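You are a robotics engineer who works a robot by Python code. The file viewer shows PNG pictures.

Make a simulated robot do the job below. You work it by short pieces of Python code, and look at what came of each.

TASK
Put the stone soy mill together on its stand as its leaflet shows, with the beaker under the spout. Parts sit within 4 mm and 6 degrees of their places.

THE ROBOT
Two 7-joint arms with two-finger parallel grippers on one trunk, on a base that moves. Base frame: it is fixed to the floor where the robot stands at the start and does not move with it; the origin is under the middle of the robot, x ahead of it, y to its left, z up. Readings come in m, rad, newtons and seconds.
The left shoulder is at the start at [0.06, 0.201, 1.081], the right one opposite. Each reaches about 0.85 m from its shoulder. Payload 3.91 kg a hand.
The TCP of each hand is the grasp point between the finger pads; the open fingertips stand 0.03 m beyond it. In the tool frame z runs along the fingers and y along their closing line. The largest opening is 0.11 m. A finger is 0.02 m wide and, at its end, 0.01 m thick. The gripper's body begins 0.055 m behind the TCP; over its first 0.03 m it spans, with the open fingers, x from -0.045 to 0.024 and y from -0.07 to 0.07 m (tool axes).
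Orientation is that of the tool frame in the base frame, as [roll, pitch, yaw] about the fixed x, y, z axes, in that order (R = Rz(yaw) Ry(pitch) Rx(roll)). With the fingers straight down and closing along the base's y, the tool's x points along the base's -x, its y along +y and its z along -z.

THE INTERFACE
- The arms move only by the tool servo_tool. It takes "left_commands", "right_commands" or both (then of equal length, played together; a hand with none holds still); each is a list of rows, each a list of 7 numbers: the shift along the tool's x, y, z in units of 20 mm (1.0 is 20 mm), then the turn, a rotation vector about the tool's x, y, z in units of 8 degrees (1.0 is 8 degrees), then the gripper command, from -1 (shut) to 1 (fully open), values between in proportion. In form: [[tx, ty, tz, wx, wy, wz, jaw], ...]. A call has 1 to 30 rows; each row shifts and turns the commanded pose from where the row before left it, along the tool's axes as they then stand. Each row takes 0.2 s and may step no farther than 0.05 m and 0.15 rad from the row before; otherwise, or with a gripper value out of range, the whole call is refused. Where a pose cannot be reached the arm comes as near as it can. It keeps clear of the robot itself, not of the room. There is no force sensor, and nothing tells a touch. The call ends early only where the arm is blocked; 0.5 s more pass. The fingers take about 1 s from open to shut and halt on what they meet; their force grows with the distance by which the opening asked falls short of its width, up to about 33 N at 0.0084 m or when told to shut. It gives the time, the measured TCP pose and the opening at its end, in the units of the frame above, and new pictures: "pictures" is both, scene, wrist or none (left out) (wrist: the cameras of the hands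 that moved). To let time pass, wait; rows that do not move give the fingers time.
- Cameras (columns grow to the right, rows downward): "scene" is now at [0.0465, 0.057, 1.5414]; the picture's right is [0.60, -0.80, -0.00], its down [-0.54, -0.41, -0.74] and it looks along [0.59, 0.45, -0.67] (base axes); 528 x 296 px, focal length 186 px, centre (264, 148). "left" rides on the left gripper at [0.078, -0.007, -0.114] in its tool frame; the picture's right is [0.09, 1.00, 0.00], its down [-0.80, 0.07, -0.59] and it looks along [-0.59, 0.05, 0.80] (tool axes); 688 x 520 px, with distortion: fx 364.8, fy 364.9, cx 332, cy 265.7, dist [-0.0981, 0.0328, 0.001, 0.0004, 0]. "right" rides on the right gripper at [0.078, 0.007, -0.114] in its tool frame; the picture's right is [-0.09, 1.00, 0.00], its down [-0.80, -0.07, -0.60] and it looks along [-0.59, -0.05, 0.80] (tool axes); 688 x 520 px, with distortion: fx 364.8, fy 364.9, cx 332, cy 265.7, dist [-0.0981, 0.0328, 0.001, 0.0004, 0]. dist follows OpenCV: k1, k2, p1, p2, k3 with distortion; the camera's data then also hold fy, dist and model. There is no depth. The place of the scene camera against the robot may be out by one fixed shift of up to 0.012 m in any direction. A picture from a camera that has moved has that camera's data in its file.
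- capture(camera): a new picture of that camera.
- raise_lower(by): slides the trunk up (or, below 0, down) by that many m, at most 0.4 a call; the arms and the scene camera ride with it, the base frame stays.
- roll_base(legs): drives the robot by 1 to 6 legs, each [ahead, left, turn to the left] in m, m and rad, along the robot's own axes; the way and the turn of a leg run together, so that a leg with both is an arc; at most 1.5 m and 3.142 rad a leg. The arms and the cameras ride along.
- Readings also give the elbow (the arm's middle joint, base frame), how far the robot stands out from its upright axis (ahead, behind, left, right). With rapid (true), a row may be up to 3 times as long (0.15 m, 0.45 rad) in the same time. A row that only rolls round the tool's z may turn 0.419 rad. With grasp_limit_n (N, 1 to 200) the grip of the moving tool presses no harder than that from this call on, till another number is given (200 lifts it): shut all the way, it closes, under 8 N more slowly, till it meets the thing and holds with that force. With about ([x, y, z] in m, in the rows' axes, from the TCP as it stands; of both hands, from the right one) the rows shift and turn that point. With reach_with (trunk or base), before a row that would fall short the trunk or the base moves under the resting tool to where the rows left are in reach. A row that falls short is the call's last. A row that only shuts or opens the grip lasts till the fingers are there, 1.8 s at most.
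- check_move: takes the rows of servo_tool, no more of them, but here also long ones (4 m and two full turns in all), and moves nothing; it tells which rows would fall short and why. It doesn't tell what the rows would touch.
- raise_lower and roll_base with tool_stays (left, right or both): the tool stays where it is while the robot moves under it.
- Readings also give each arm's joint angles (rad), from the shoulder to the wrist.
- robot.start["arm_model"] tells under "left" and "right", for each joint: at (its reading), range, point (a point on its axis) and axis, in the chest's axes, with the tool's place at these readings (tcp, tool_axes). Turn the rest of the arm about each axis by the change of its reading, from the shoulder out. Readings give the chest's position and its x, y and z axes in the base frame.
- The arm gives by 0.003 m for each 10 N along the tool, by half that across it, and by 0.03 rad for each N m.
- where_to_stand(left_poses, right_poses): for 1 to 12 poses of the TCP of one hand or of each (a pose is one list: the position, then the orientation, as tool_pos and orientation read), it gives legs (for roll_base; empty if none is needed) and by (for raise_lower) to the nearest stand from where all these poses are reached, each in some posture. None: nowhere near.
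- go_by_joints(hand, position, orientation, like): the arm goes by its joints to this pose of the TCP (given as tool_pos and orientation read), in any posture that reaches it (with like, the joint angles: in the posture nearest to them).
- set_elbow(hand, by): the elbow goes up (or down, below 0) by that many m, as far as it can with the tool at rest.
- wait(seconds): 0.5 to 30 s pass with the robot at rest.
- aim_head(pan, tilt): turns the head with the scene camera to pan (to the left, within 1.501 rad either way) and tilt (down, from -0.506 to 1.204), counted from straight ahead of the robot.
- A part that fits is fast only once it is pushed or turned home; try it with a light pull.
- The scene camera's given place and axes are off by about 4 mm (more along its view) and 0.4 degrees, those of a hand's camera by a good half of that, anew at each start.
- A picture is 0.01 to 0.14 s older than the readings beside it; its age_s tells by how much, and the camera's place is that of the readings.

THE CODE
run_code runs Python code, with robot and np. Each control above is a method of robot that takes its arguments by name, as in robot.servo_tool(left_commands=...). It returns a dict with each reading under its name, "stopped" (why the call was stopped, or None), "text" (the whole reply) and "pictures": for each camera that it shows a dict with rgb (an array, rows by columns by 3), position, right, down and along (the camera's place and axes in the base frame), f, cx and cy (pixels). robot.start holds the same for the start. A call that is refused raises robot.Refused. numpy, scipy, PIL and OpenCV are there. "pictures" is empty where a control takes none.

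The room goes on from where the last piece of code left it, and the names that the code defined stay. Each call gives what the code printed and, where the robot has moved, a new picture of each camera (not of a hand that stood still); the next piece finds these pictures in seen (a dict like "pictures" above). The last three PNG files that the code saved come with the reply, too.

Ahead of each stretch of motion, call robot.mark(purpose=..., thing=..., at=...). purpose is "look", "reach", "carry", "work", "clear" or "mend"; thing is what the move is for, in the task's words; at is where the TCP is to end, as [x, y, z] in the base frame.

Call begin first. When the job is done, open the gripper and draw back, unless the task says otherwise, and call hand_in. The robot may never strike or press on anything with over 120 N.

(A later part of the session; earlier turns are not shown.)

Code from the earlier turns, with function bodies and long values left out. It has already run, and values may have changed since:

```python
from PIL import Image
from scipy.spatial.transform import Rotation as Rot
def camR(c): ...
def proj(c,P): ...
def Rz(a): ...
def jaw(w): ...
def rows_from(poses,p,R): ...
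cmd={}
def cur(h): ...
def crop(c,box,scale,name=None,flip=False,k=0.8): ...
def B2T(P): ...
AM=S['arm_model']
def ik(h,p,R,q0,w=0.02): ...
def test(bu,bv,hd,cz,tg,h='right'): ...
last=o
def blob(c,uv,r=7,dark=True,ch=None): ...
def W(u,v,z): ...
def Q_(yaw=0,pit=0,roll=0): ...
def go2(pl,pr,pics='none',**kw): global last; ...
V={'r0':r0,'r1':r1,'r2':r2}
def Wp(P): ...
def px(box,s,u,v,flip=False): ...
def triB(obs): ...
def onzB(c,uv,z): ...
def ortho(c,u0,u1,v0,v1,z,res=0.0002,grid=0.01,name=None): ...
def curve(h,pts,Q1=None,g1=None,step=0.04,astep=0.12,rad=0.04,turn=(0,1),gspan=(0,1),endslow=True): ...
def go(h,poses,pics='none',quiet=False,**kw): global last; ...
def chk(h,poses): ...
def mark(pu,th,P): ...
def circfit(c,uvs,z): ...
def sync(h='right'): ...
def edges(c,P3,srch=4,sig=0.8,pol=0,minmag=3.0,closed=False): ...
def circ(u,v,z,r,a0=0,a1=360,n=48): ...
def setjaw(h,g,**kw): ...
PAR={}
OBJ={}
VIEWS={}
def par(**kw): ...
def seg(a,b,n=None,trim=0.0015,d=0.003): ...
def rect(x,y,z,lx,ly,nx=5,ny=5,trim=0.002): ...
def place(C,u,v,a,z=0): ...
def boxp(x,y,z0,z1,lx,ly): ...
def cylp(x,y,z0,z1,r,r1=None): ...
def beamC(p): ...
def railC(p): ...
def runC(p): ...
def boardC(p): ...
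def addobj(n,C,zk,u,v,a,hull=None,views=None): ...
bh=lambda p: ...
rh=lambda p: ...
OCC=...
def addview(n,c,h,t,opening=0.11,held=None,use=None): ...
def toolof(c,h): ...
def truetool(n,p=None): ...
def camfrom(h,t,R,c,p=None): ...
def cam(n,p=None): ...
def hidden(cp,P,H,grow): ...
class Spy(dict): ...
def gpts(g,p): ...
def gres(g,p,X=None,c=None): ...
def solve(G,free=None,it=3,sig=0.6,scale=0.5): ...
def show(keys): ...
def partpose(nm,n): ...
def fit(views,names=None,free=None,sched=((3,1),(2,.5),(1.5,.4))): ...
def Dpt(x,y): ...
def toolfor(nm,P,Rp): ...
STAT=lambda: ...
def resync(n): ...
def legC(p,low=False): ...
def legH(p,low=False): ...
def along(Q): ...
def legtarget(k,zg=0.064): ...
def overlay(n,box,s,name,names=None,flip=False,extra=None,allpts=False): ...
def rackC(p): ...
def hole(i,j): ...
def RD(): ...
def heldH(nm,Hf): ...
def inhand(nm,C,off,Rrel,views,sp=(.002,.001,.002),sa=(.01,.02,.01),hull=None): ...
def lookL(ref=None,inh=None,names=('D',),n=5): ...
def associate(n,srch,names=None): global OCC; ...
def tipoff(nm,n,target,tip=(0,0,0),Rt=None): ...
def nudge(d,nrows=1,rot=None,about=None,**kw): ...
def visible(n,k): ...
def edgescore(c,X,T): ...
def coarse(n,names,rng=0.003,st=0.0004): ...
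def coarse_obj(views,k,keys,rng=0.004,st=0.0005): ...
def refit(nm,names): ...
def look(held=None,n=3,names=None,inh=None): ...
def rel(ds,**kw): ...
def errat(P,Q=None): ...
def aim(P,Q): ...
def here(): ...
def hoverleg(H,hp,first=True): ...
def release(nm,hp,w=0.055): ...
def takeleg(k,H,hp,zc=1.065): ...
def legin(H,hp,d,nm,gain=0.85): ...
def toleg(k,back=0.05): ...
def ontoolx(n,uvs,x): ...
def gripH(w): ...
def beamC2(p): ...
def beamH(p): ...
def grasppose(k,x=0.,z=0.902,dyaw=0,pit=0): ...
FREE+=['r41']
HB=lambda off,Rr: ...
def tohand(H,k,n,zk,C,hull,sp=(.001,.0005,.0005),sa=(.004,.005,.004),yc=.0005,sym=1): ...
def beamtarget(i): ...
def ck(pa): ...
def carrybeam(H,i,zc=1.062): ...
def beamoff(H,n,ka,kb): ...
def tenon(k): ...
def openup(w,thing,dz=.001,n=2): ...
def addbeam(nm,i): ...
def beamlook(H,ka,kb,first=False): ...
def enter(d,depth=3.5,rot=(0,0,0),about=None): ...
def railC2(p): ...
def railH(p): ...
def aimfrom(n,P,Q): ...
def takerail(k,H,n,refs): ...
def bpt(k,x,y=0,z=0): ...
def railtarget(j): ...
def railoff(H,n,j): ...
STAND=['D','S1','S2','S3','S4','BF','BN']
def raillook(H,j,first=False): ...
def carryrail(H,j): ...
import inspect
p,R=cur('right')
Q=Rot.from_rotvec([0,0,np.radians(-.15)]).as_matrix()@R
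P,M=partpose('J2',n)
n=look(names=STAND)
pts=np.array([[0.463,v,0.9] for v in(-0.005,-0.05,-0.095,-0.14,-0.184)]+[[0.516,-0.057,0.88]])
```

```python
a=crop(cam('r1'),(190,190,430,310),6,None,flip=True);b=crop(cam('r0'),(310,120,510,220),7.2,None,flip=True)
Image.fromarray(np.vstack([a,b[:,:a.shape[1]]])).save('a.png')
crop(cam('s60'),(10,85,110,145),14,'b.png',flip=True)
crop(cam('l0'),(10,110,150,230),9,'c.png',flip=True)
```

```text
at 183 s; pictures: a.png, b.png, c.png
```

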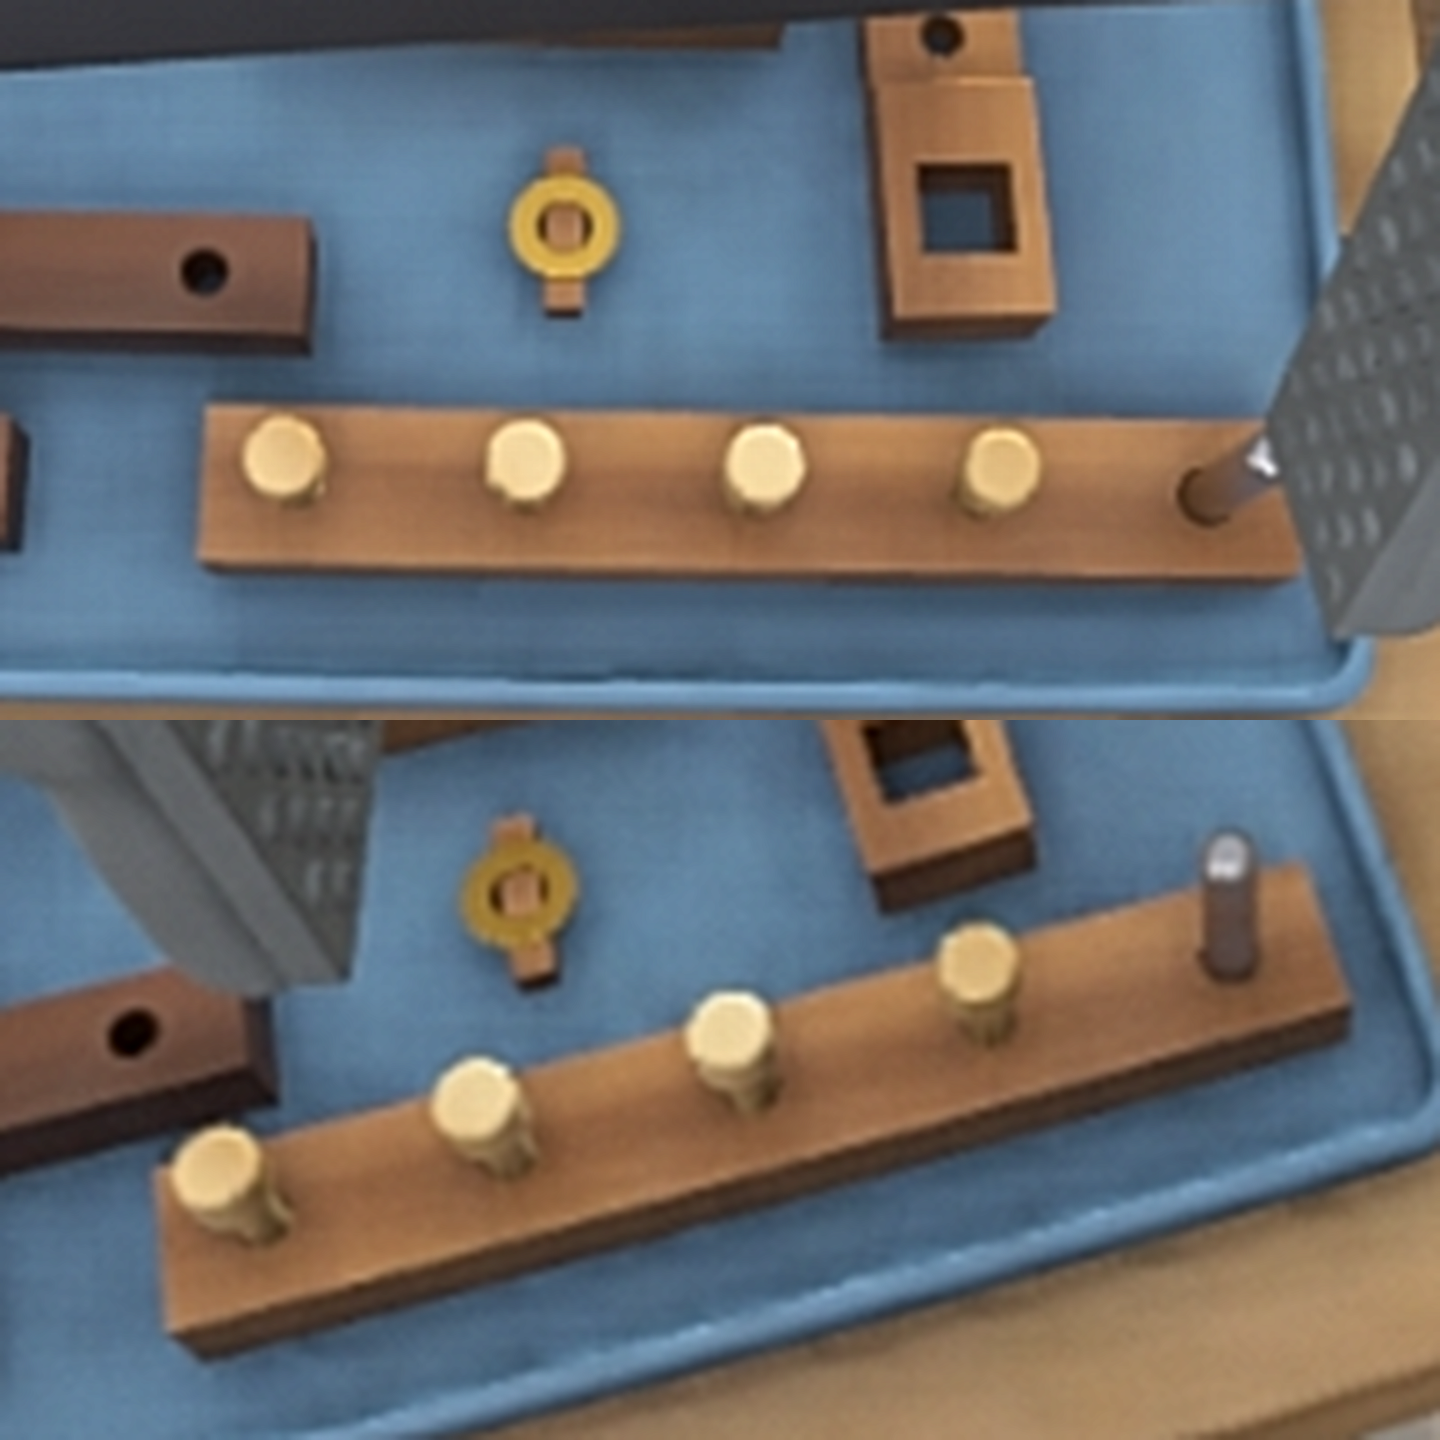

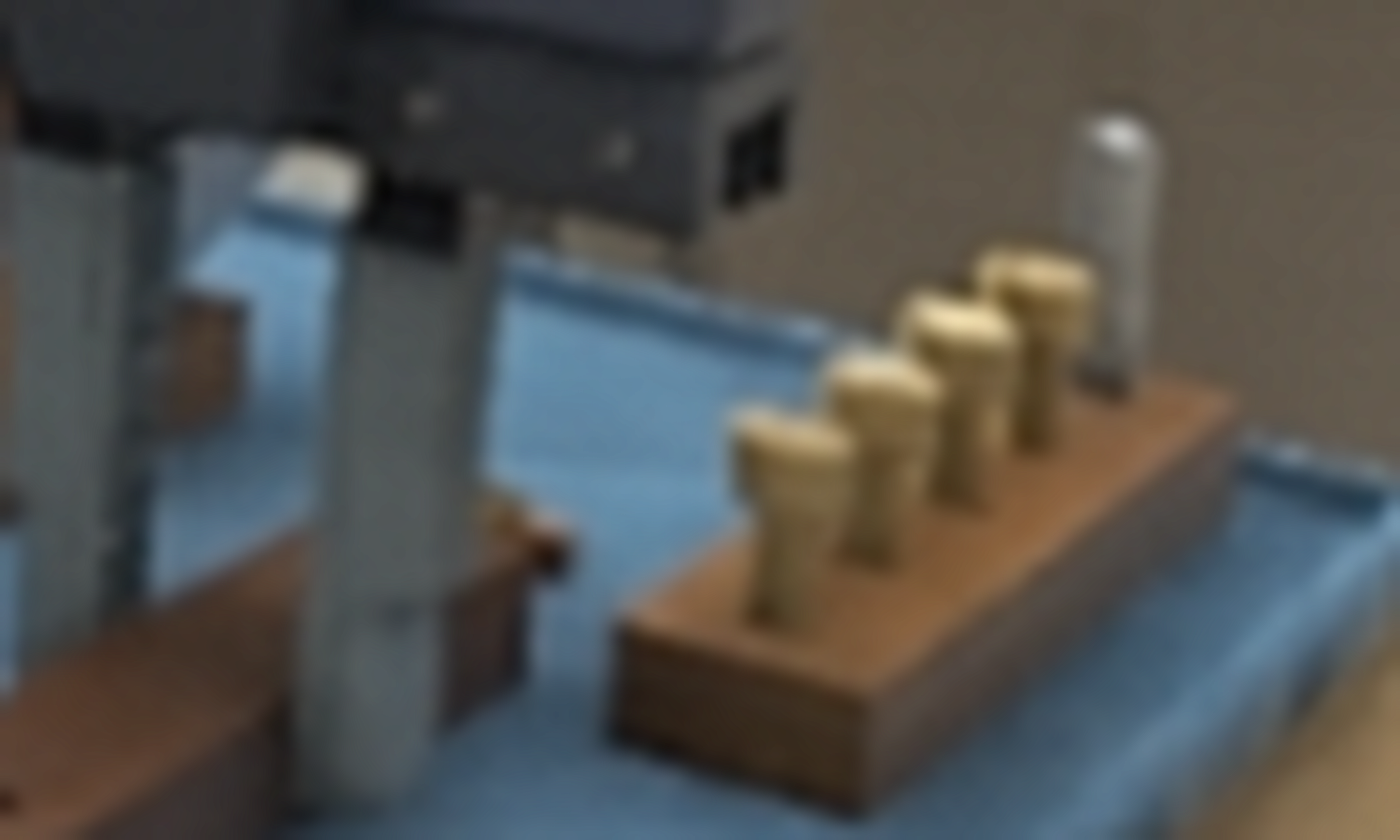

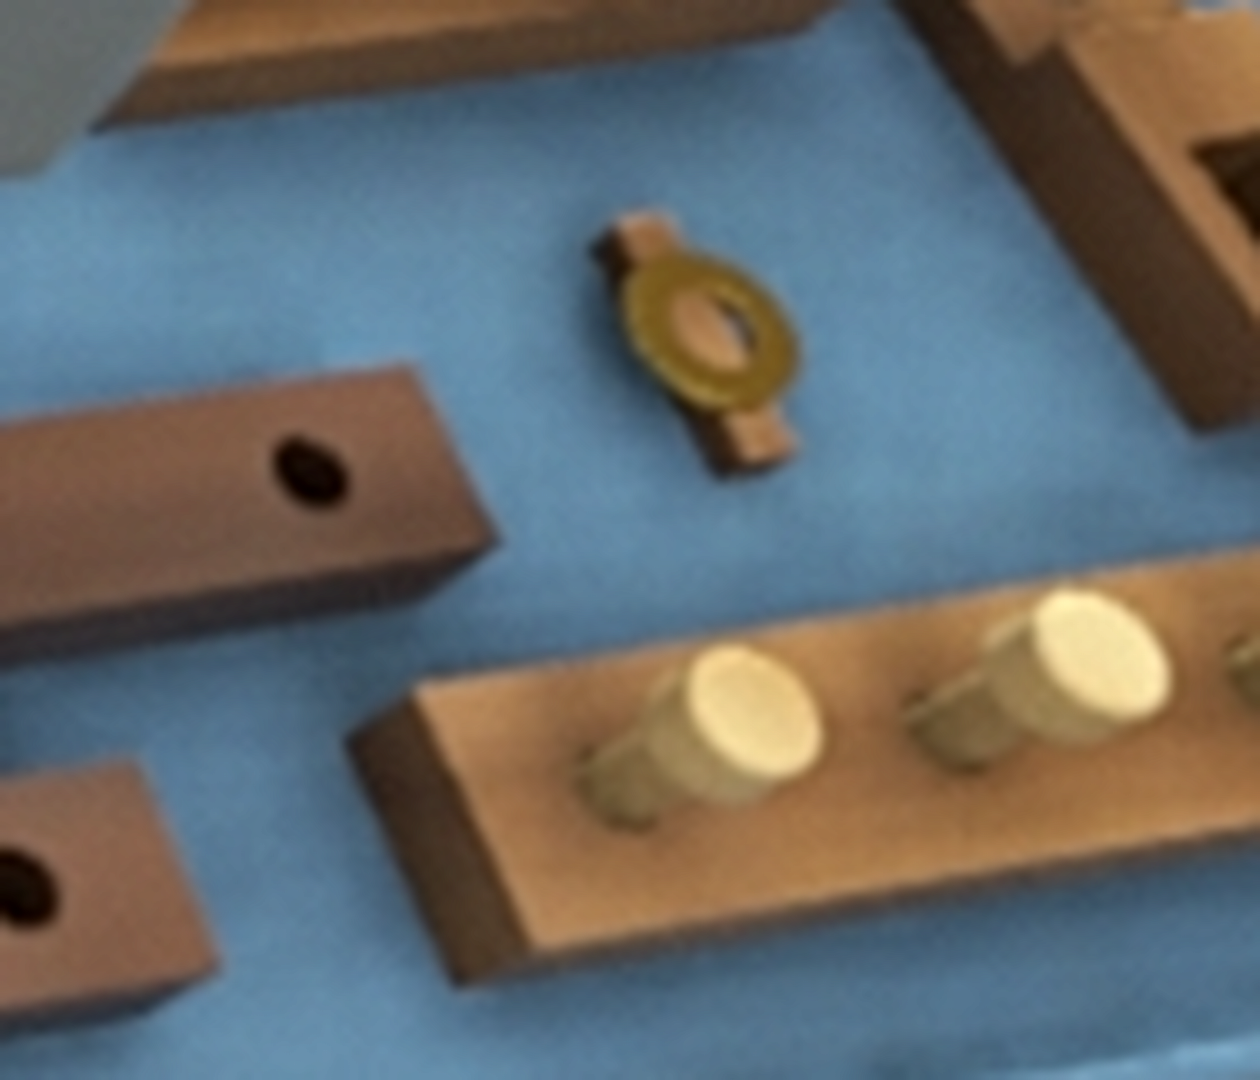

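```python
b1=(190,190,430,310);b0=(310,120,510,220);bl=(10,110,150,230);bs=(10,85,110,145)
A=[(284,457),(526,460),(765,463),(1002,466),(1268,456),(565,228)]
B=[(218,1166),(476,1099),(729,1031),(978,963),(1229,855),(519,893)]
L=[(755,713),(1103,655),None,None,None,(713,329)]
S=[(793,436),(885,374),(960,320),(1035,271),(1115,130),None]
for a,b,l,s in zip(A,B,L,S):
    o=[(cam('r1'),px(b1,6,*a,True)),(cam('r0'),px(b0,7.2,b[0],b[1]-720,True))]
    if l: o.append((cam('l0'),px(bl,9,*l,True)))
    if s: o.append((cam('s60'),px(bs,14,*s,True)))
    print(triB(o))
```

```text
(array([ 0.4636, -0.0083,  0.911 ]), [array([0.1, 0. ]), array([-0.1, -0. ]), array([0.1, 0. ]), array([-0.,  0.])])
(array([ 0.4633, -0.0513,  0.9115]), [array([ 0.2, -0.3]), array([-0.1,  0.2]), array([-0.2, -0. ]), array([ 0.1, -0. ])])
(array([ 0.4635, -0.094 ,  0.9115]), [array([ 0.2, -0.2]), array([-0. ,  0.5]), array([-0.2, -0.1])])
(array([ 0.4634, -0.1369,  0.9115]), [array([ 0.1, -0.2]), array([0.1, 0.5]), array([-0.2, -0.1])])
(array([ 0.463 , -0.1811,  0.9264]), [array([-0.3,  0.1]), array([0.4, 0.2]), array([-0.3, -0.2])])
(array([ 0.5181, -0.0582,  0.8765]), [array([0.3, 0.1]), array([-0.2,  0.2]), array([-0.1, -0.3])])
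at 183 s; pictures: none, as the robot has not moved
```

```python
def sil(x,y,z0,z1,r,cp,n=5,r1=None,trim=.0015):
    d=np.array([cp[0]-x,cp[1]-y]);D=np.linalg.norm(d);a0=np.arctan2(d[1],d[0]);out=[];r1=r1 or r
    if D<=max(r,r1)*1.05: D=max(r,r1)*1.05
    for s in(-1,1):
        a=a0+s*np.arccos(r/D);e=np.array([np.cos(a),np.sin(a)])
        out.append(seg([*(e*r+[x,y]),z0],[*(e*r1+[x,y]),z1],n,trim))
    return out
def arcto(x,y,z,r,cp,half=75,n=13):
    a0=np.degrees(np.arctan2(cp[1]-y,cp[0]-x));return circ(x,y,z,r,a0-half,a0+half,n)
CP={}
def cpos(n):
    if n not in CP: CP[n]=B2T(cam(n)['position'])
    return CP[n]
par(pgz=(.9113,.001),pgR=(.007,.001),pgr=(.004,.0005),pgh=(.010,.003),prz=(.883,.003),prL=(.204,.004),prW=(.030,.002))
for i,v in enumerate((-.0083,-.0513,-.094,-.137)):
    k='P%d'%(i+1);par(**{k+'u':(.4635,.002),k+'v':(v,.002)})
    def f(p,n,k=k):
        x,y=p[k+'u'],p[k+'v'];cp=cpos(n)
        return [circ(x,y,p['pgz'],p['pgR'],n=19)]+sil(x,y,p['pgz']-p['pgh'],p['pgz'],p['pgR'],cp,3)+sil(x,y,p['prz'],p['pgz']-p['pgh'],p['pgr'],cp,5)+[arcto(x,y,p['pgz']-p['pgh'],p['pgR'],cp)]
    def h(p,n,k=k):
        x,y=p[k+'u'],p[k+'v'];return [cylp(x,y,p['pgz']-p['pgh'],p['pgz'],p['pgR']),cylp(x,y,p['prz'],p['pgz']-p['pgh'],p['pgr'])]
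    OBJ[k]=dict(f=f,pv=True,hull=h,t=[0,1e9])
addobj('PR',lambda p:rect(0,0,0,p['prL'],p['prW'],24,6),'prz',(.463,.002),(-.094,.003),90,lambda p:[boxp(0,0,-.016,0,p['prL'],p['prW'])])
par(waz=(.8765,.001),waR=(.0105,.001),war=(.0055,.001))
addobj('WA',lambda p:[circ(0,0,0,p['waR'],n=25),circ(0,0,0,p['war'],n=13)],'waz',(.5181,.002),(-.0582,.002),0)
overlay('l0',(10,110,150,230),9,'c.png',flip=True);overlay('r1',b1,6,'a.png',flip=True)
```

```text
at 183 s; pictures: c.png, a.png
```

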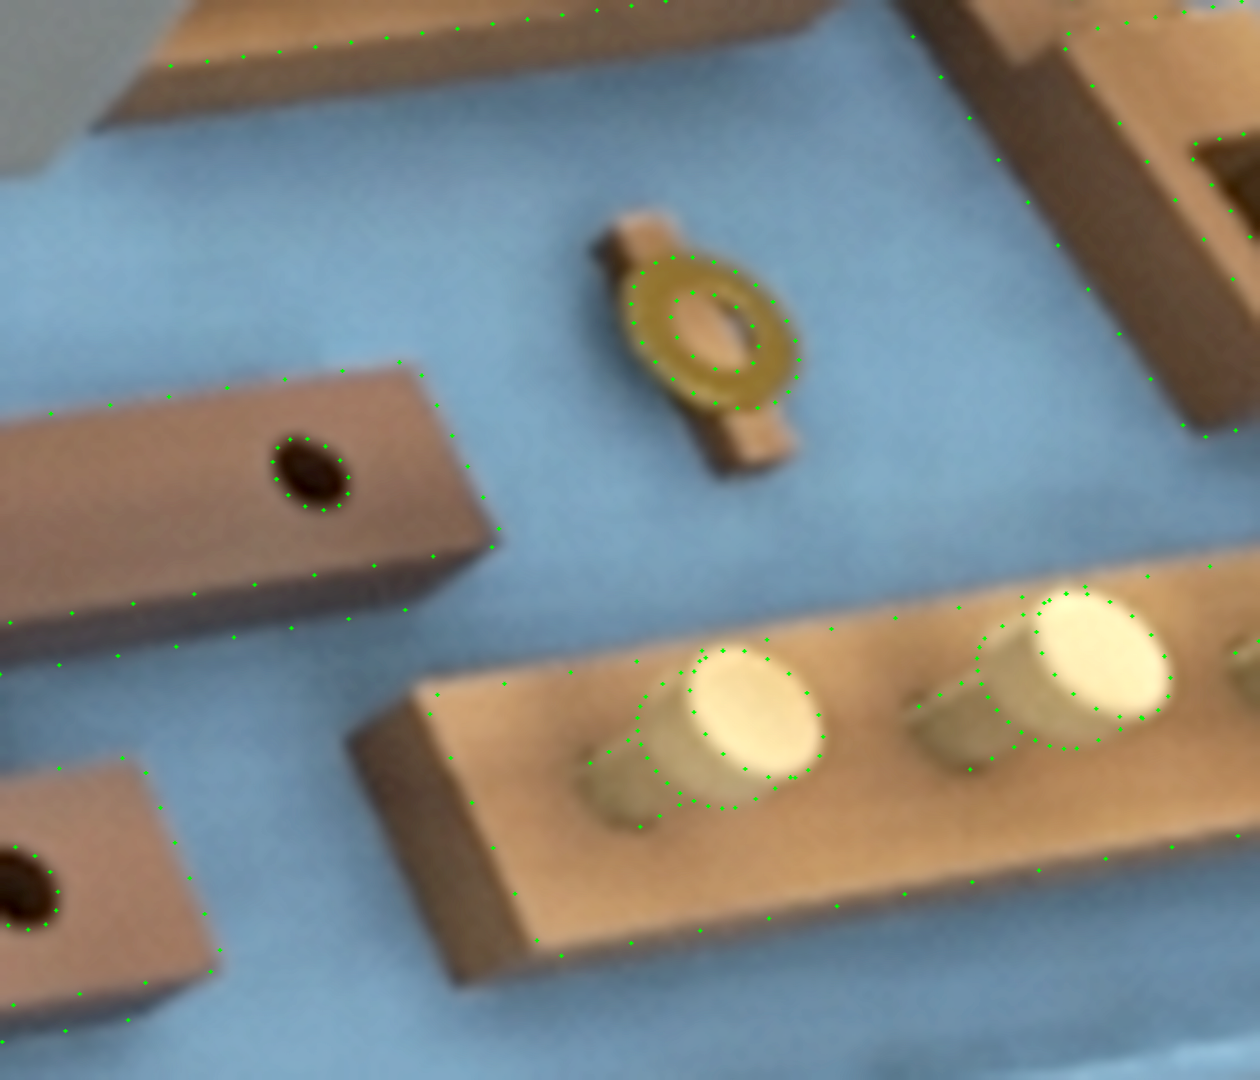

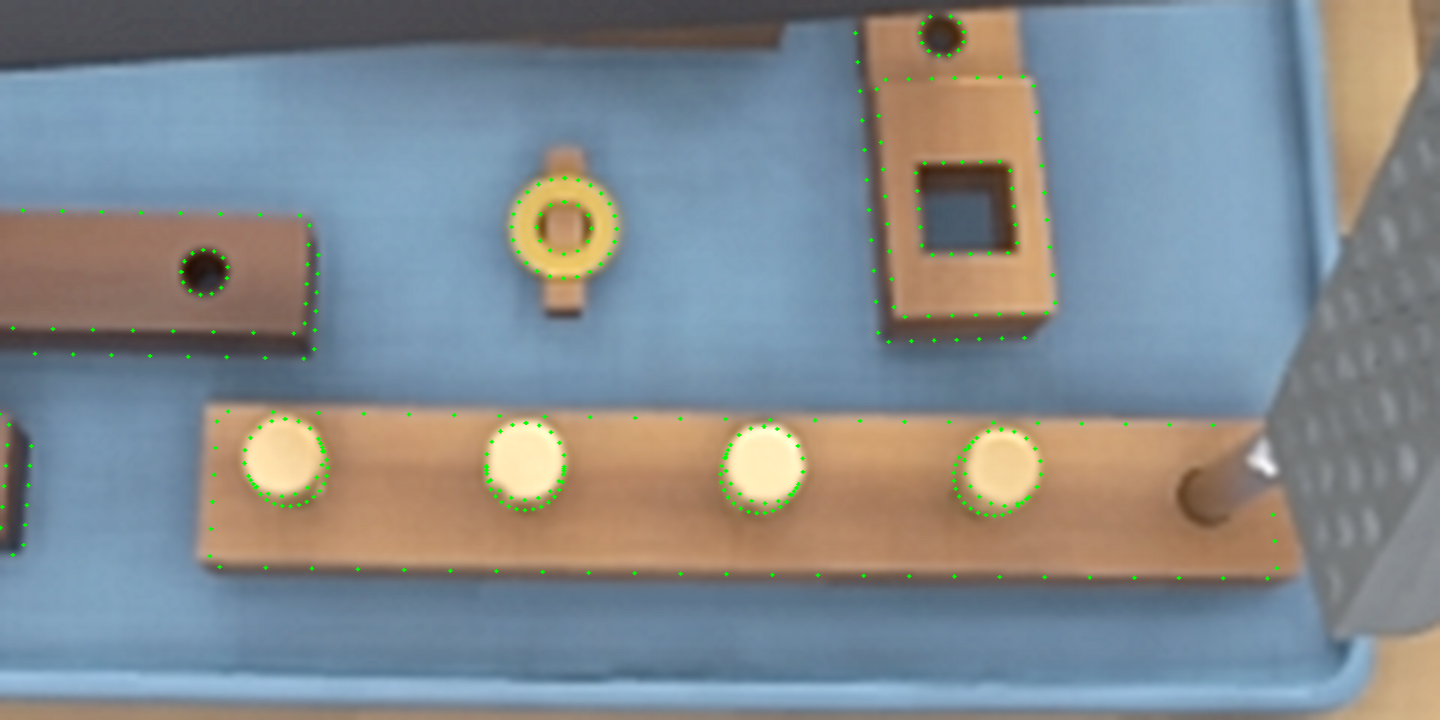

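```python
PAR['prL']=.2095;PAR['PRv']=-.0947;PAR['prW']=.031;PAR['PRu']=.4635;PAR['prz']=.8845;PAR['pgh']=.009
print({k:VIEWS[k]['use'] for k in('r0','r1','r2','l0','s60','r59','r60')})
PG=['P1','P2','P3','P4']
keys=['pgz','pgR','pgr','pgh','prz','prL','prW','PRu','PRv','PRa','waz','waR','war','WAu','WAv']+[k+x for k in PG for x in'uv']
fit(['r0','r1','r2','l0','s60','r59','r60'],PG+['PR','WA'],lambda k:k in keys,((2,.8),(1.5,.4),(1.2,.3)));show(keys)
overlay('l0',(10,110,150,230),7,'c.png',flip=True);overlay('r0',b0,6,'a.png',flip=True)
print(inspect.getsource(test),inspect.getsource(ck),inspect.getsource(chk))
```

```text
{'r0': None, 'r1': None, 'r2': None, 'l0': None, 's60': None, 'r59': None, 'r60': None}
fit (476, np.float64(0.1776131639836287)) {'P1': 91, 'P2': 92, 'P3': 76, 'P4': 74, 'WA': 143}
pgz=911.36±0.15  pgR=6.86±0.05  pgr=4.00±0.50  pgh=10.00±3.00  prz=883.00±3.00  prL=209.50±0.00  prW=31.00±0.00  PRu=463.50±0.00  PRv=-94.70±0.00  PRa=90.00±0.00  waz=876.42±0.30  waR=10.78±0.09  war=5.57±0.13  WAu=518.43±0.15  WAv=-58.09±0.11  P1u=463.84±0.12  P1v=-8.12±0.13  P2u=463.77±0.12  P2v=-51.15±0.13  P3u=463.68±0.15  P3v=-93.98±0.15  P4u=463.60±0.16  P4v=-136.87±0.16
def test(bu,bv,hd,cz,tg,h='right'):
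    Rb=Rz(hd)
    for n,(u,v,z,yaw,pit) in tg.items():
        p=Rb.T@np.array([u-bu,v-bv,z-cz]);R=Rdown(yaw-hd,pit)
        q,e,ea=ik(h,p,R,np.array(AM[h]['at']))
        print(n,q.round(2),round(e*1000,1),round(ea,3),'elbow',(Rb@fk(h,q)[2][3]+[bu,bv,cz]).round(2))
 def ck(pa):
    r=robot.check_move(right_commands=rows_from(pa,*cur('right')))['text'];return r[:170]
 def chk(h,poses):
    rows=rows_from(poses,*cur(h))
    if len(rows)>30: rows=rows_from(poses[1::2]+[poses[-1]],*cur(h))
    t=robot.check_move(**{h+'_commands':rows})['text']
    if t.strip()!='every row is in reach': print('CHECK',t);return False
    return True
at 183 s; pictures: c.png, a.png
```

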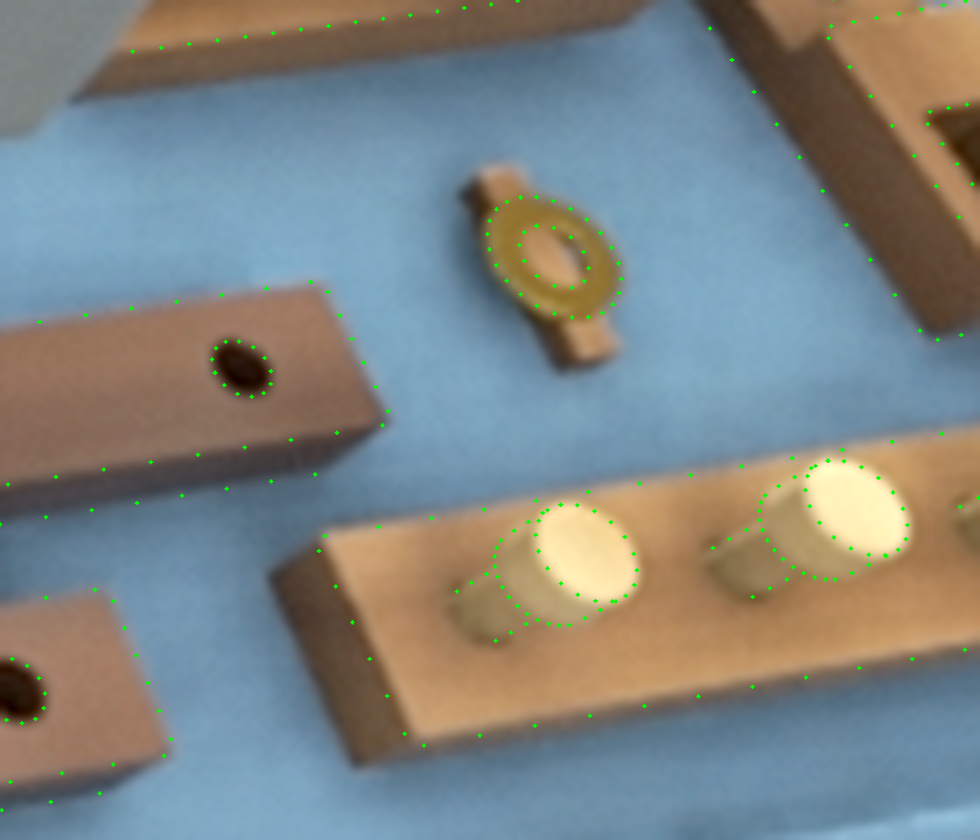

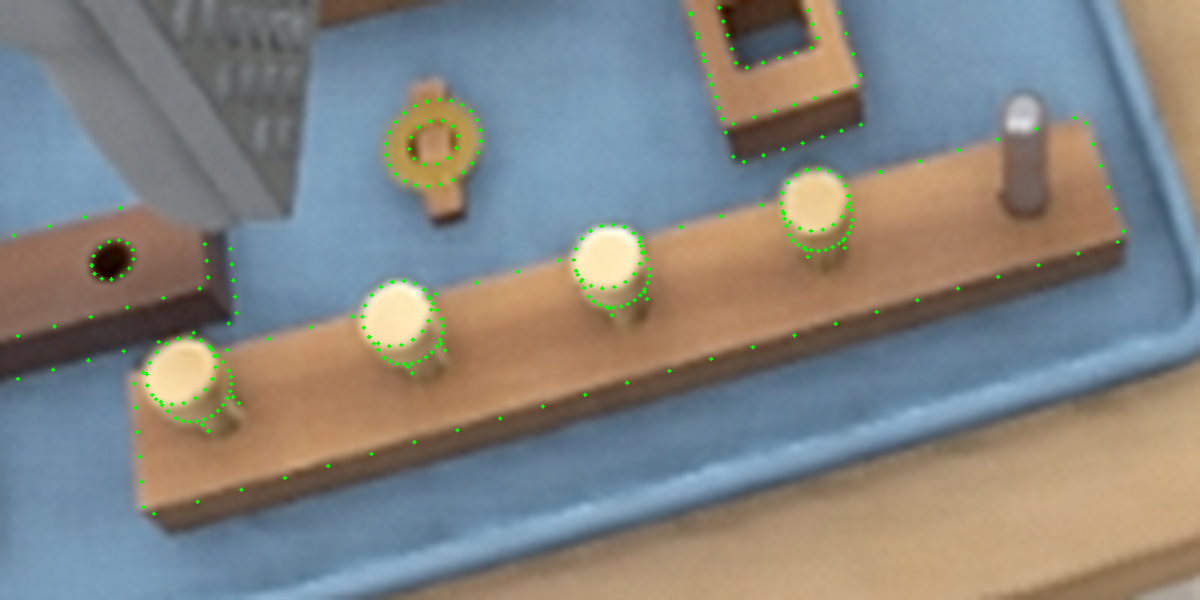

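```python
for i,(H,tt) in enumerate(OCC):
    if len(tt)==2: print(i,H.min(0).round(3),H.max(0).round(3),tt)
```

```text
0 [ 0.551 -0.109  0.886] [ 0.607 -0.053  0.926] [-1, -1]
1 [ 0.569 -0.016  0.885] [0.591 0.006 0.955] [0, 1000000000.0]
2 [0.712 0.077 0.89 ] [0.888 0.253 0.918] [0, 1000000000.0]
3 [ 0.635 -0.193  0.865] [ 0.865 -0.153  0.884] [-1, -1]
4 [ 0.448 -0.2    0.865] [0.478 0.01  0.905] [0, 1000000000.0]
5 [0.631 0.334 0.886] [0.692 0.395 0.961] [37.0, 1000000000.0]
at 183 s; pictures: none, as the robot has not moved
```

```python
OCC[4]=(cylp(.4633,-.180,.885,.928,.005),[0,1e9])
fit(['r0','r1','r2','l0','s60','r59','r60'],PG+['PR','WA'],lambda k:k in keys,((2,.8),(1.5,.4),(1.2,.3)));show(keys)
def hole(k,i): return np.array([PAR[k+'u'],PAR[k+'v'],PAR['Rz_']])+Rz(np.degrees(PAR[k+'a']))@[i*.075,0,0]
HL={(k,i):hole(k,i) for k in('RL','RR') for i in(-1,1)};print(HL)
print(last.keys());print(last['chest'] if 'chest' in last else '')
print(AM['right']['range'])
```

```text
fit (929, np.float64(0.1654130205516611)) {'P1': 165, 'P2': 160, 'P3': 118, 'P4': 114, 'PR': 228, 'WA': 144}
pgz=911.33±0.15  pgR=6.80±0.04  pgr=3.88±0.18  pgh=8.76±0.24  prz=884.87±0.23  prL=209.56±0.34  prW=30.29±0.12  PRu=463.51±0.09  PRv=-94.77±0.17  PRa=89.88±0.06  waz=876.42±0.30  waR=10.78±0.09  war=5.58±0.13  WAu=518.43±0.15  WAv=-58.10±0.11  P1u=463.82±0.09  P1v=-8.06±0.10  P2u=463.85±0.10  P2v=-51.14±0.10  P3u=463.69±0.14  P3v=-93.98±0.12  P4u=463.68±0.14  P4v=-136.92±0.14
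{('RL', -1): array([0.5823, 0.5477, 1.0109]), ('RL', 1): array([0.7323, 0.5499, 1.0109]), ('RR', -1): array([0.5836, 0.4775, 1.0109]), ('RR', 1): array([0.7336, 0.4799, 1.0109])}
dict_keys(['stopped', 'text', 'clock', 'left_tool_pos', 'left_orientation', 'left_opening', 'left_joint angles', 'left_elbow', 'right_tool_pos', 'right_orientation', 'right_opening', 'right_joint angles', 'right_elbow', "right joints allow a turn about the tool's z of", 'trunk travel left (down, up)', 'robot x, y, heading', 'stands out', 'chest position', 'chest axes', 'head pan, tilt', 'pictures'])

[[-2.25147, 2.25147], [-1.46608, 2.05949], [-2.56563, 2.56563], [0.03491, 2.6529], [-2.86234, 2.86234], [-2.00713, 2.00713], [-3.00197, 3.00197]]
at 183 s; pictures: none, as the robot has not moved
```

```python
print(last['trunk travel left (down, up)'],last['chest position'],B2T(np.array(last['chest position'])),last['robot x, y, heading'],last['right_joint angles'])
def seq(legs):
    """dry run: list of (pts,Q,kw) from the present command; returns long rows for check_move"""
    keep=cmd['right'];out=[]
    try:
        for pts,Q,kw in legs:
            pa=curve('right',pts,Q,**kw);out.append(pa);cmd['right']=(pa[-1][0],pa[-1][1])
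    finally: cmd['right']=keep
    return out
def cks(pas,k=3):
    pa=[]
    for p in pas: pa+=p[k-1::k]+([p[-1]] if len(p)%k else [])
    r=robot.check_move(right_commands=rows_from(pa[:30],*cur('right')))['text'];return len(pa),r[:260]
p0=here()
for yaw in(0,20):
  for pk,hk in(('P1',('RL',1)),('P1',('RR',1)),('P4',('RL',1))):
    g=np.array([PAR[pk+'u'],PAR[pk+'v'],.9335]);t=HL[hk]+[0,0,.071];Q=Q_(yaw,0)
    pas=seq([([[p0[0],p0[1],1.075],[g[0],g[1],1.06],g],Q,dict(rad=[.03,.08])),([[g[0],g[1],1.09],[t[0],t[1],1.095],t],Q,dict(rad=[.08,.01]))])
    print(yaw,pk,hk,cks(pas,2))
```

```text
[-0.525, 0.065] [0.0245, 0.2735, 1.082] [0.0822 0.262  1.082 ] [0.0206, 0.2677, 1.063] [-0.414, 0.702, -0.787, 1.353, 0.147, 1.166, 0.56]
0 P1 ('RL', 1) (19, 'every row is in reach')
0 P1 ('RR', 1) (19, 'every row is in reach')
0 P4 ('RL', 1) (23, 'every row is in reach')
20 P1 ('RL', 1) (19, 'every row is in reach')
20 P1 ('RR', 1) (19, 'every row is in reach')
20 P4 ('RL', 1) (23, 'every row is in reach')
at 183 s; pictures: scene
```

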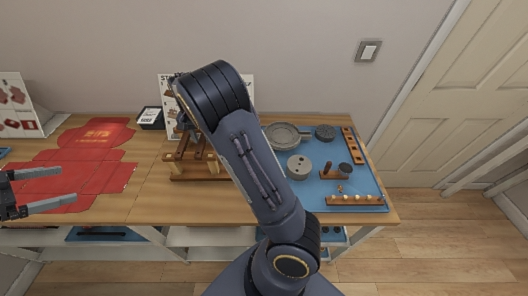

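```python
def inhand2(nm,C,off,Rrel,views,sp=(.001,.0005,.0005),sa=(.004,.02,1e-6),hull=None):
    inhand(nm,None,off,Rrel,views,sp,sa,hull);rel_=OBJ[nm]['rel']
    def f(p,n):
        t,R=truetool(VIEWS[n].get('ref',n),p);o,M=rel_(p);cl=M.T@(R.T@(Wp(cpos(n))-t)-o)
        return [B2T((c@M.T+o)@R.T+t) for c in C(p,cl)]
    OBJ[nm]['f']=f
par(pgL=(.044,.001),pgc=(.001,.001))
def pegC(p,cp): 
    h=p['pgh'];L=p['pgL']
    return [circ(0,0,0,p['pgR'],n=19)]+sil(0,0,-h,0,p['pgR'],cp,3)+sil(0,0,-L+.002,-h,p['pgr'],cp,12)+[arcto(0,0,-h,p['pgR'],cp),arcto(0,0,-L+p['pgc'],p['pgr'],cp,70,9)]
def pegH(p): return [cylp(0,0,-p['pgh'],0,p['pgR']),cylp(0,0,-p['pgL']+p['pgc'],-p['pgh'],p['pgr'])]
def pegpose(pk,yaw=1): 
    Q=Q_(yaw,0);return np.array([PAR[pk+'u'],PAR[pk+'v'],PAR['pgz']+.0222])-B2T(Q@[0,.0005,0]),Q
TRAY=['PR','WA','HO','FN','UN']+PG
def topeg(pk,zup=1.075):
    g,Q=pegpose(pk);gc,Qc=aim(g,Q);p0=here()
    pa=curve('right',[[p0[0],p0[1],zup],[gc[0],gc[1],1.05],gc+[0,0,.024]],Qc,jaw(.028),rad=[.025,.07],astep=.1,step=.04,gspan=(.1,.6))
    if not chk('right',pa): raise Exception('reach')
    mark('reach','peg',g);go('right',pa);print(len(pa),last['right_joint angles'])
    n=look(names=TRAY);FREE.append(n);overlay(n,(0,0,688,330),2.2,'a.png');return n
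n=topeg('P1')
```

```text
right t 187.2 at [ 0.4602 -0.0058  0.9566] err mm [-4.   3.  -2.3] rot [ 0.06 -0.39  0.2 ] open 0.028
17 [-0.29, -1.129, -1.052, 2.278, -1.222, 1.482, 0.398]
fit (193, np.float64(0.3230134245375398)) {'P1': 36, 'P2': 42, 'P3': 37, 'P4': 36, 'PR': 42}
r68 true [ 0.4619 -0.0069  0.9573] -cmd mm [-2.33  1.87 -1.59] rot [ 0.03 -0.32  0.18] noise [ 0.2  1.5 -1.2  2.6  0.6 -0.4]
at 187 s; pictures: scene, right, a.png
```

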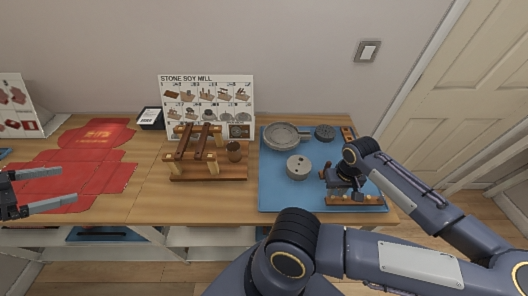

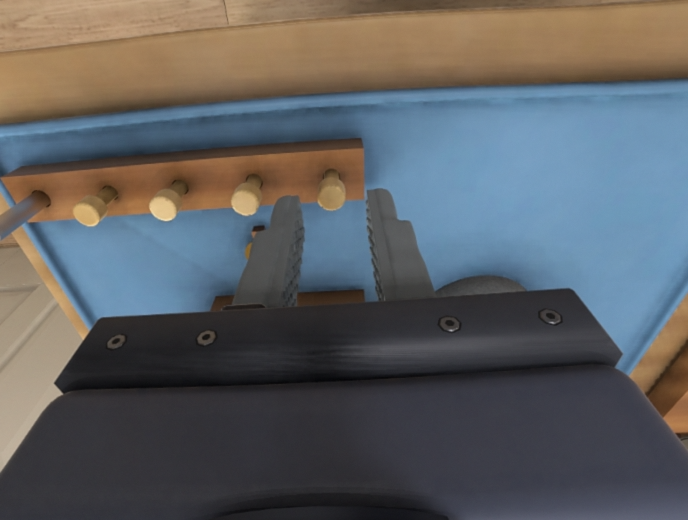

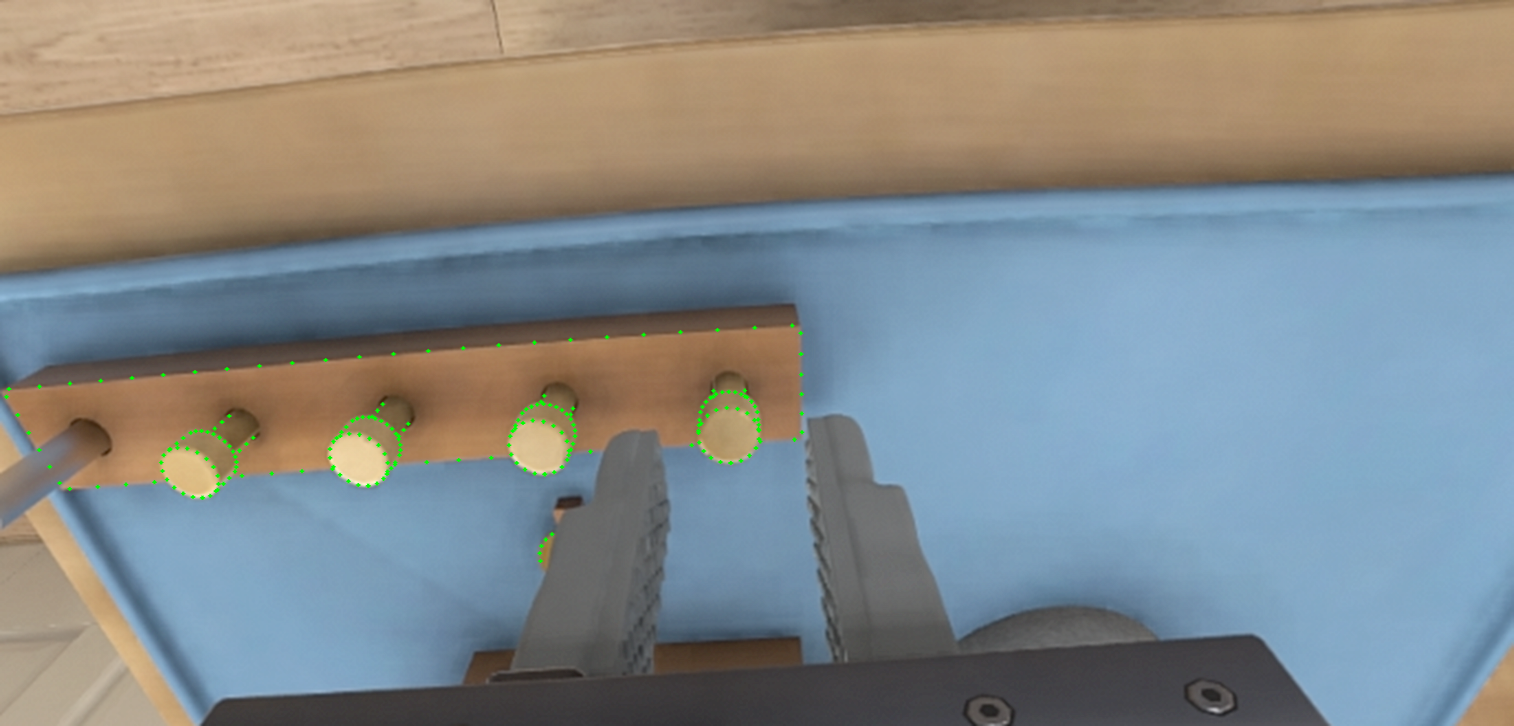

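```python
fit(['r0','r1','r2','l0','s60','r68'],PG+['PR','WA'],lambda k:k in keys or k.startswith('r68_'),((1.5,.4),(1.2,.3)));show(keys)
def takepeg(pk,H,n):
    g,Q=pegpose(pk);gc,Qc=aimfrom(n,g,Q);p0=here();gc=gc+.2*np.r_[(p0-gc)[:2],0]
    pa=curve('right',[gc+[0,0,.012],gc],Qc,step=0.01,rad=.006);go('right',pa+[(pa[-1][0],Qc,-1)])
    OBJ[pk]['t'][1]=last['clock']-0.5
    n=look(names=TRAY);FREE.append(n)
    t,R=truetool(n);off=R.T@(Wp([PAR[pk+'u'],PAR[pk+'v'],PAR['pgz']])-t);print('off',off*1000);off[1]=.0005
    z=R.T@[0,0,1.];z[1]=0;z/=np.linalg.norm(z);y=np.array([0,1.,0]);Rr=np.c_[np.cross(y,z),y,z]
    inhand2(H,pegC,off,Rr,[n],hull=pegH)
    fit([n],[H],lambda x:x.startswith(H) and x!=H+'p2',((2,1),(1.5,.4)));show([x for x in PAR if x.startswith(H)])
    overlay(n,(230,100,430,300),5,'a.png');return n
n=takepeg('P1','G1',n)
```

```text
fit (1107, np.float64(0.17882988353264878)) {'P1': 203, 'P2': 200, 'P3': 156, 'P4': 149, 'PR': 255, 'WA': 144}
pgz=911.51±0.13  pgR=6.84±0.03  pgr=3.96±0.10  pgh=9.17±0.15  prz=884.91±0.23  prL=209.64±0.34  prW=30.18±0.10  PRu=463.54±0.09  PRv=-94.81±0.17  PRa=89.88±0.05  waz=876.44±0.30  waR=10.77±0.09  war=5.58±0.13  WAu=518.42±0.15  WAv=-58.10±0.11  P1u=463.80±0.08  P1v=-8.04±0.08  P2u=463.74±0.08  P2v=-51.12±0.08  P3u=463.58±0.09  P3v=-93.99±0.09  P4u=463.60±0.10  P4v=-136.97±0.12
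right t 189.1 at [ 0.4642 -0.0079  0.9321] err mm [-1.6  2.2 -3.1] rot [ 0.34 -0.28  0.02] open 0.0126
fit (158, np.float64(0.1994139733101578)) {'P2': 33, 'P3': 38, 'P4': 36, 'PR': 32, 'WA': 19}
r69 true [ 0.4639 -0.0075  0.9328] -cmd mm [-1.93  2.62 -2.38] rot [ 0.15 -0.29 -0.08] noise [-0.6 -0.3  0.1 -0.5  1.6 -0. ]
off [ 0.0748 -0.6069 21.267 ]
fit (20, np.float64(0.475078150184707)) {'G1': 20}
G1p0=0.41±0.12  G1r0=1.13±3.88  G1p1=0.12±0.16  G1r1=8.14±16.16  G1p2=21.27±0.12  G1r2=-0.00±0.00
at 189 s; pictures: scene, right, a.png
```

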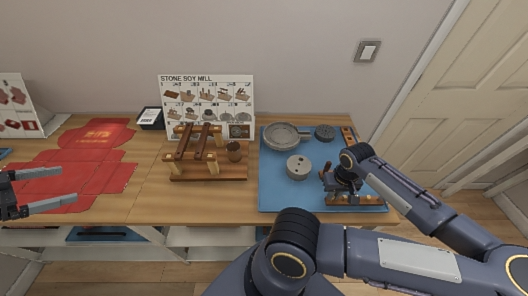

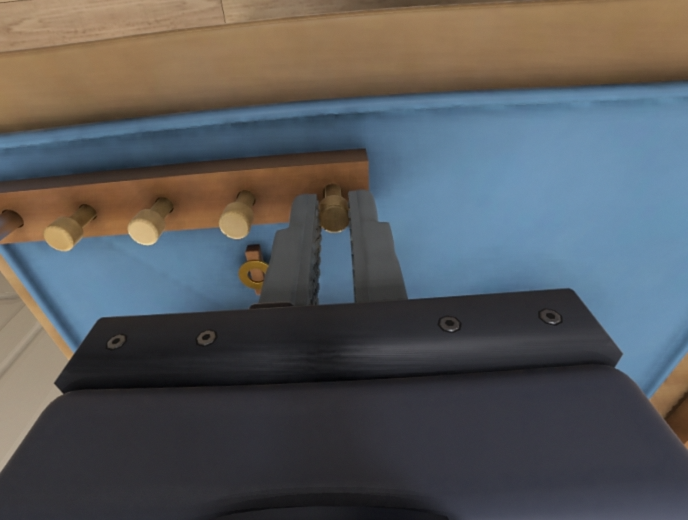

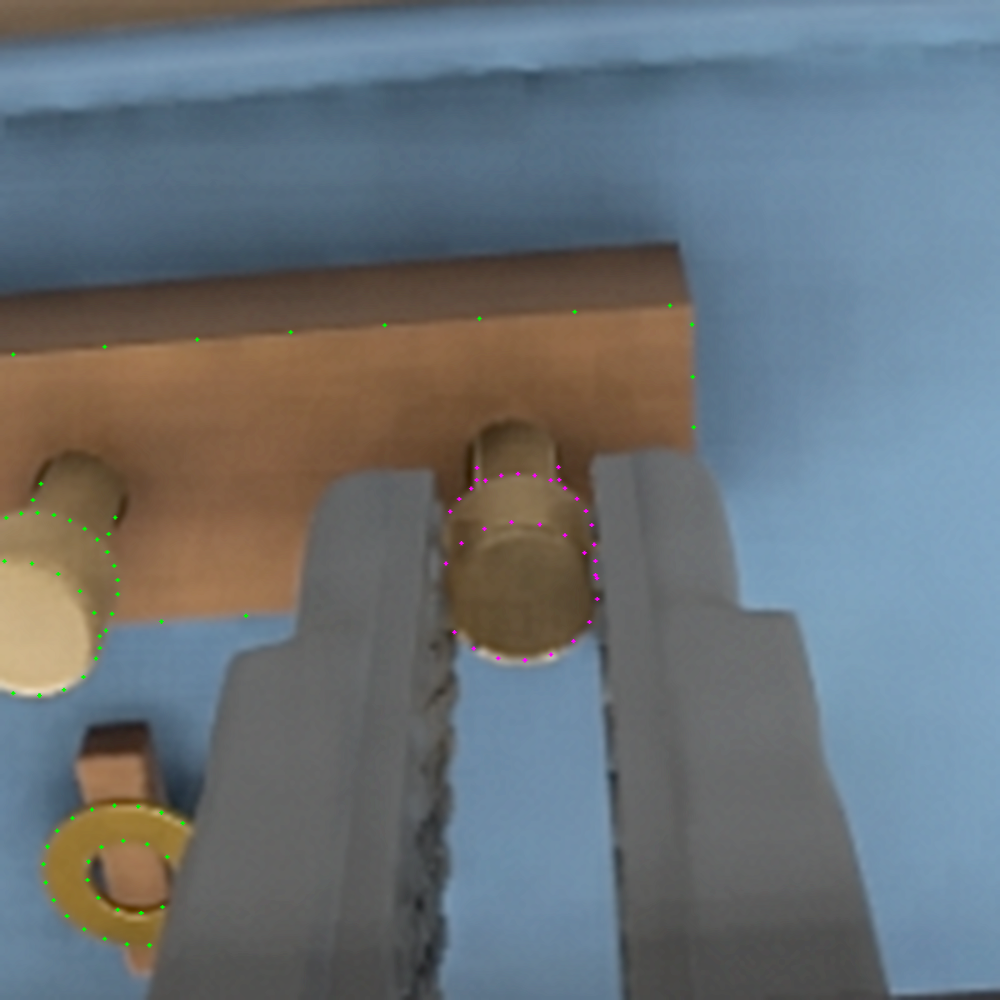

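```python
def pegtool(H,P,yaw=1):
    o,M=OBJ[H]['rel'](PAR);Q0=Q_(yaw,0);ax=Q0@M[:,2];Q=Rot.align_vectors([[0,0,1]],[ax])[0].as_matrix()@Q0
    return np.array(P)-B2T(Q@(o+M@[0,0,-PAR['pgL']])),Q
def pegoff(H,n,T):
    P,M=partpose(H,n);tip=P+M@[0,0,-PAR['pgL']];d=(tip-T)*1000
    print('tip off',d.round(2),'head off',((P-T)*1000).round(2),'lean deg',np.degrees(M[:2,2]).round(2));return d
def peglook(H,hk,first=False,sh=True):
    st=[k for k in STAND if k in OBJ];T=hole(*hk)
    n=look(heldH(H,pegH(PAR)),names=st,inh=H);s=lookL(n,H,['D','S1','S3','BN','BF','RL','RR'])
    fit([n,s],[H]+st,lambda k:k.startswith(n+'_') or k.startswith(s+'_') or (first and (k[:2]==H and k!=H+'p2' or k in first)),((2,.6),(1.5,.4),(1.2,.3)))
    d=pegoff(H,n,T)
    if sh: pegshow(n,s,T)
    return n,s,d
def pegshow(n,s,T):
    c=proj(cam(s),Wp(T+[0,0,.02])[None])[0].round().astype(int);a=overlay(n,(270,110,400,250),6,None);b=overlay(s,(c[0]-32,c[1]-35,c[0]+33,c[1]+35),12,None,flip=True)
    Image.fromarray(np.hstack([a,b])).save('a.png')
def carrypeg(H,hk,zup=1.10):
    T=hole(*hk);t,R=aim(*pegtool(H,T+[0,0,.005]));p0=here()
    pa=curve('right',[p0+[0,0,.022]],None,step=.011,endslow=False);keep=cmd['right'];cmd['right']=pa[-1][:2]
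    pa+=curve('right',[[p0[0],p0[1],zup-.02],[t[0]-.03,t[1]-.07,zup],[t[0],t[1],zup],t],R,rad=[.09,.04,.012],astep=.1,step=.04);cmd['right']=keep
    mark('carry','peg',t-[0,0,.04]);print(len(pa))
    if not chk('right',pa): raise Exception('reach')
    go('right',pa);print(last['right_joint angles'])
    return T
T=carrypeg('G1',('RL',1))
n,s,d=peglook('G1',('RL',1),first=['pgL','pgc']);FREE.append(n);show([x for x in PAR if x[:2]=='G1']+['pgL','pgc'])
```

```text
23
right t 194.3 at [0.7305 0.5513 1.081 ] err mm [-1.8  2.6 -1.1] rot [-0.08 -0.14  0.02] open 0.0126
[-0.15, 1.005, -0.738, 0.532, 0.267, 1.634, 0.592]
fit (251, np.float64(0.20758497221993122)) {'BF': 122, 'D': 15, 'RL': 19, 'RR': 54, 'S3': 35, 'S4': 6}
r70 true [0.7306 0.5514 1.0813] -cmd mm [-1.74  2.62 -0.77] rot [-0.07 -0.25 -0.01] noise [-0.4  0.8 -1.2 -0.3 -0.7 -2. ]
fit (512, np.float64(0.1609306624347982)) {'BF': 69, 'BN': 102, 'D': 73, 'RL': 85, 'RR': 71, 'S1': 59, 'S3': 53}
fit (861, np.float64(0.17776144349983952)) {'BF': 183, 'BN': 103, 'D': 88, 'G1': 64, 'RL': 106, 'RR': 120, 'S1': 55, 'S2': 46, 'S3': 90, 'S4': 6}
tip off [-1.99  1.31  4.8 ] head off [-1.86  1.47 49.19] lean deg [0.17 0.2 ]
G1p0=0.27±0.12  G1r0=2.90±3.57  G1p1=0.01±0.13  G1r1=9.70±8.40  G1p2=21.27±0.12  G1r2=-0.00±0.00  pgL=44.40±0.75  pgc=0.60±0.75
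at 194 s; pictures: scene, right, a.png
```

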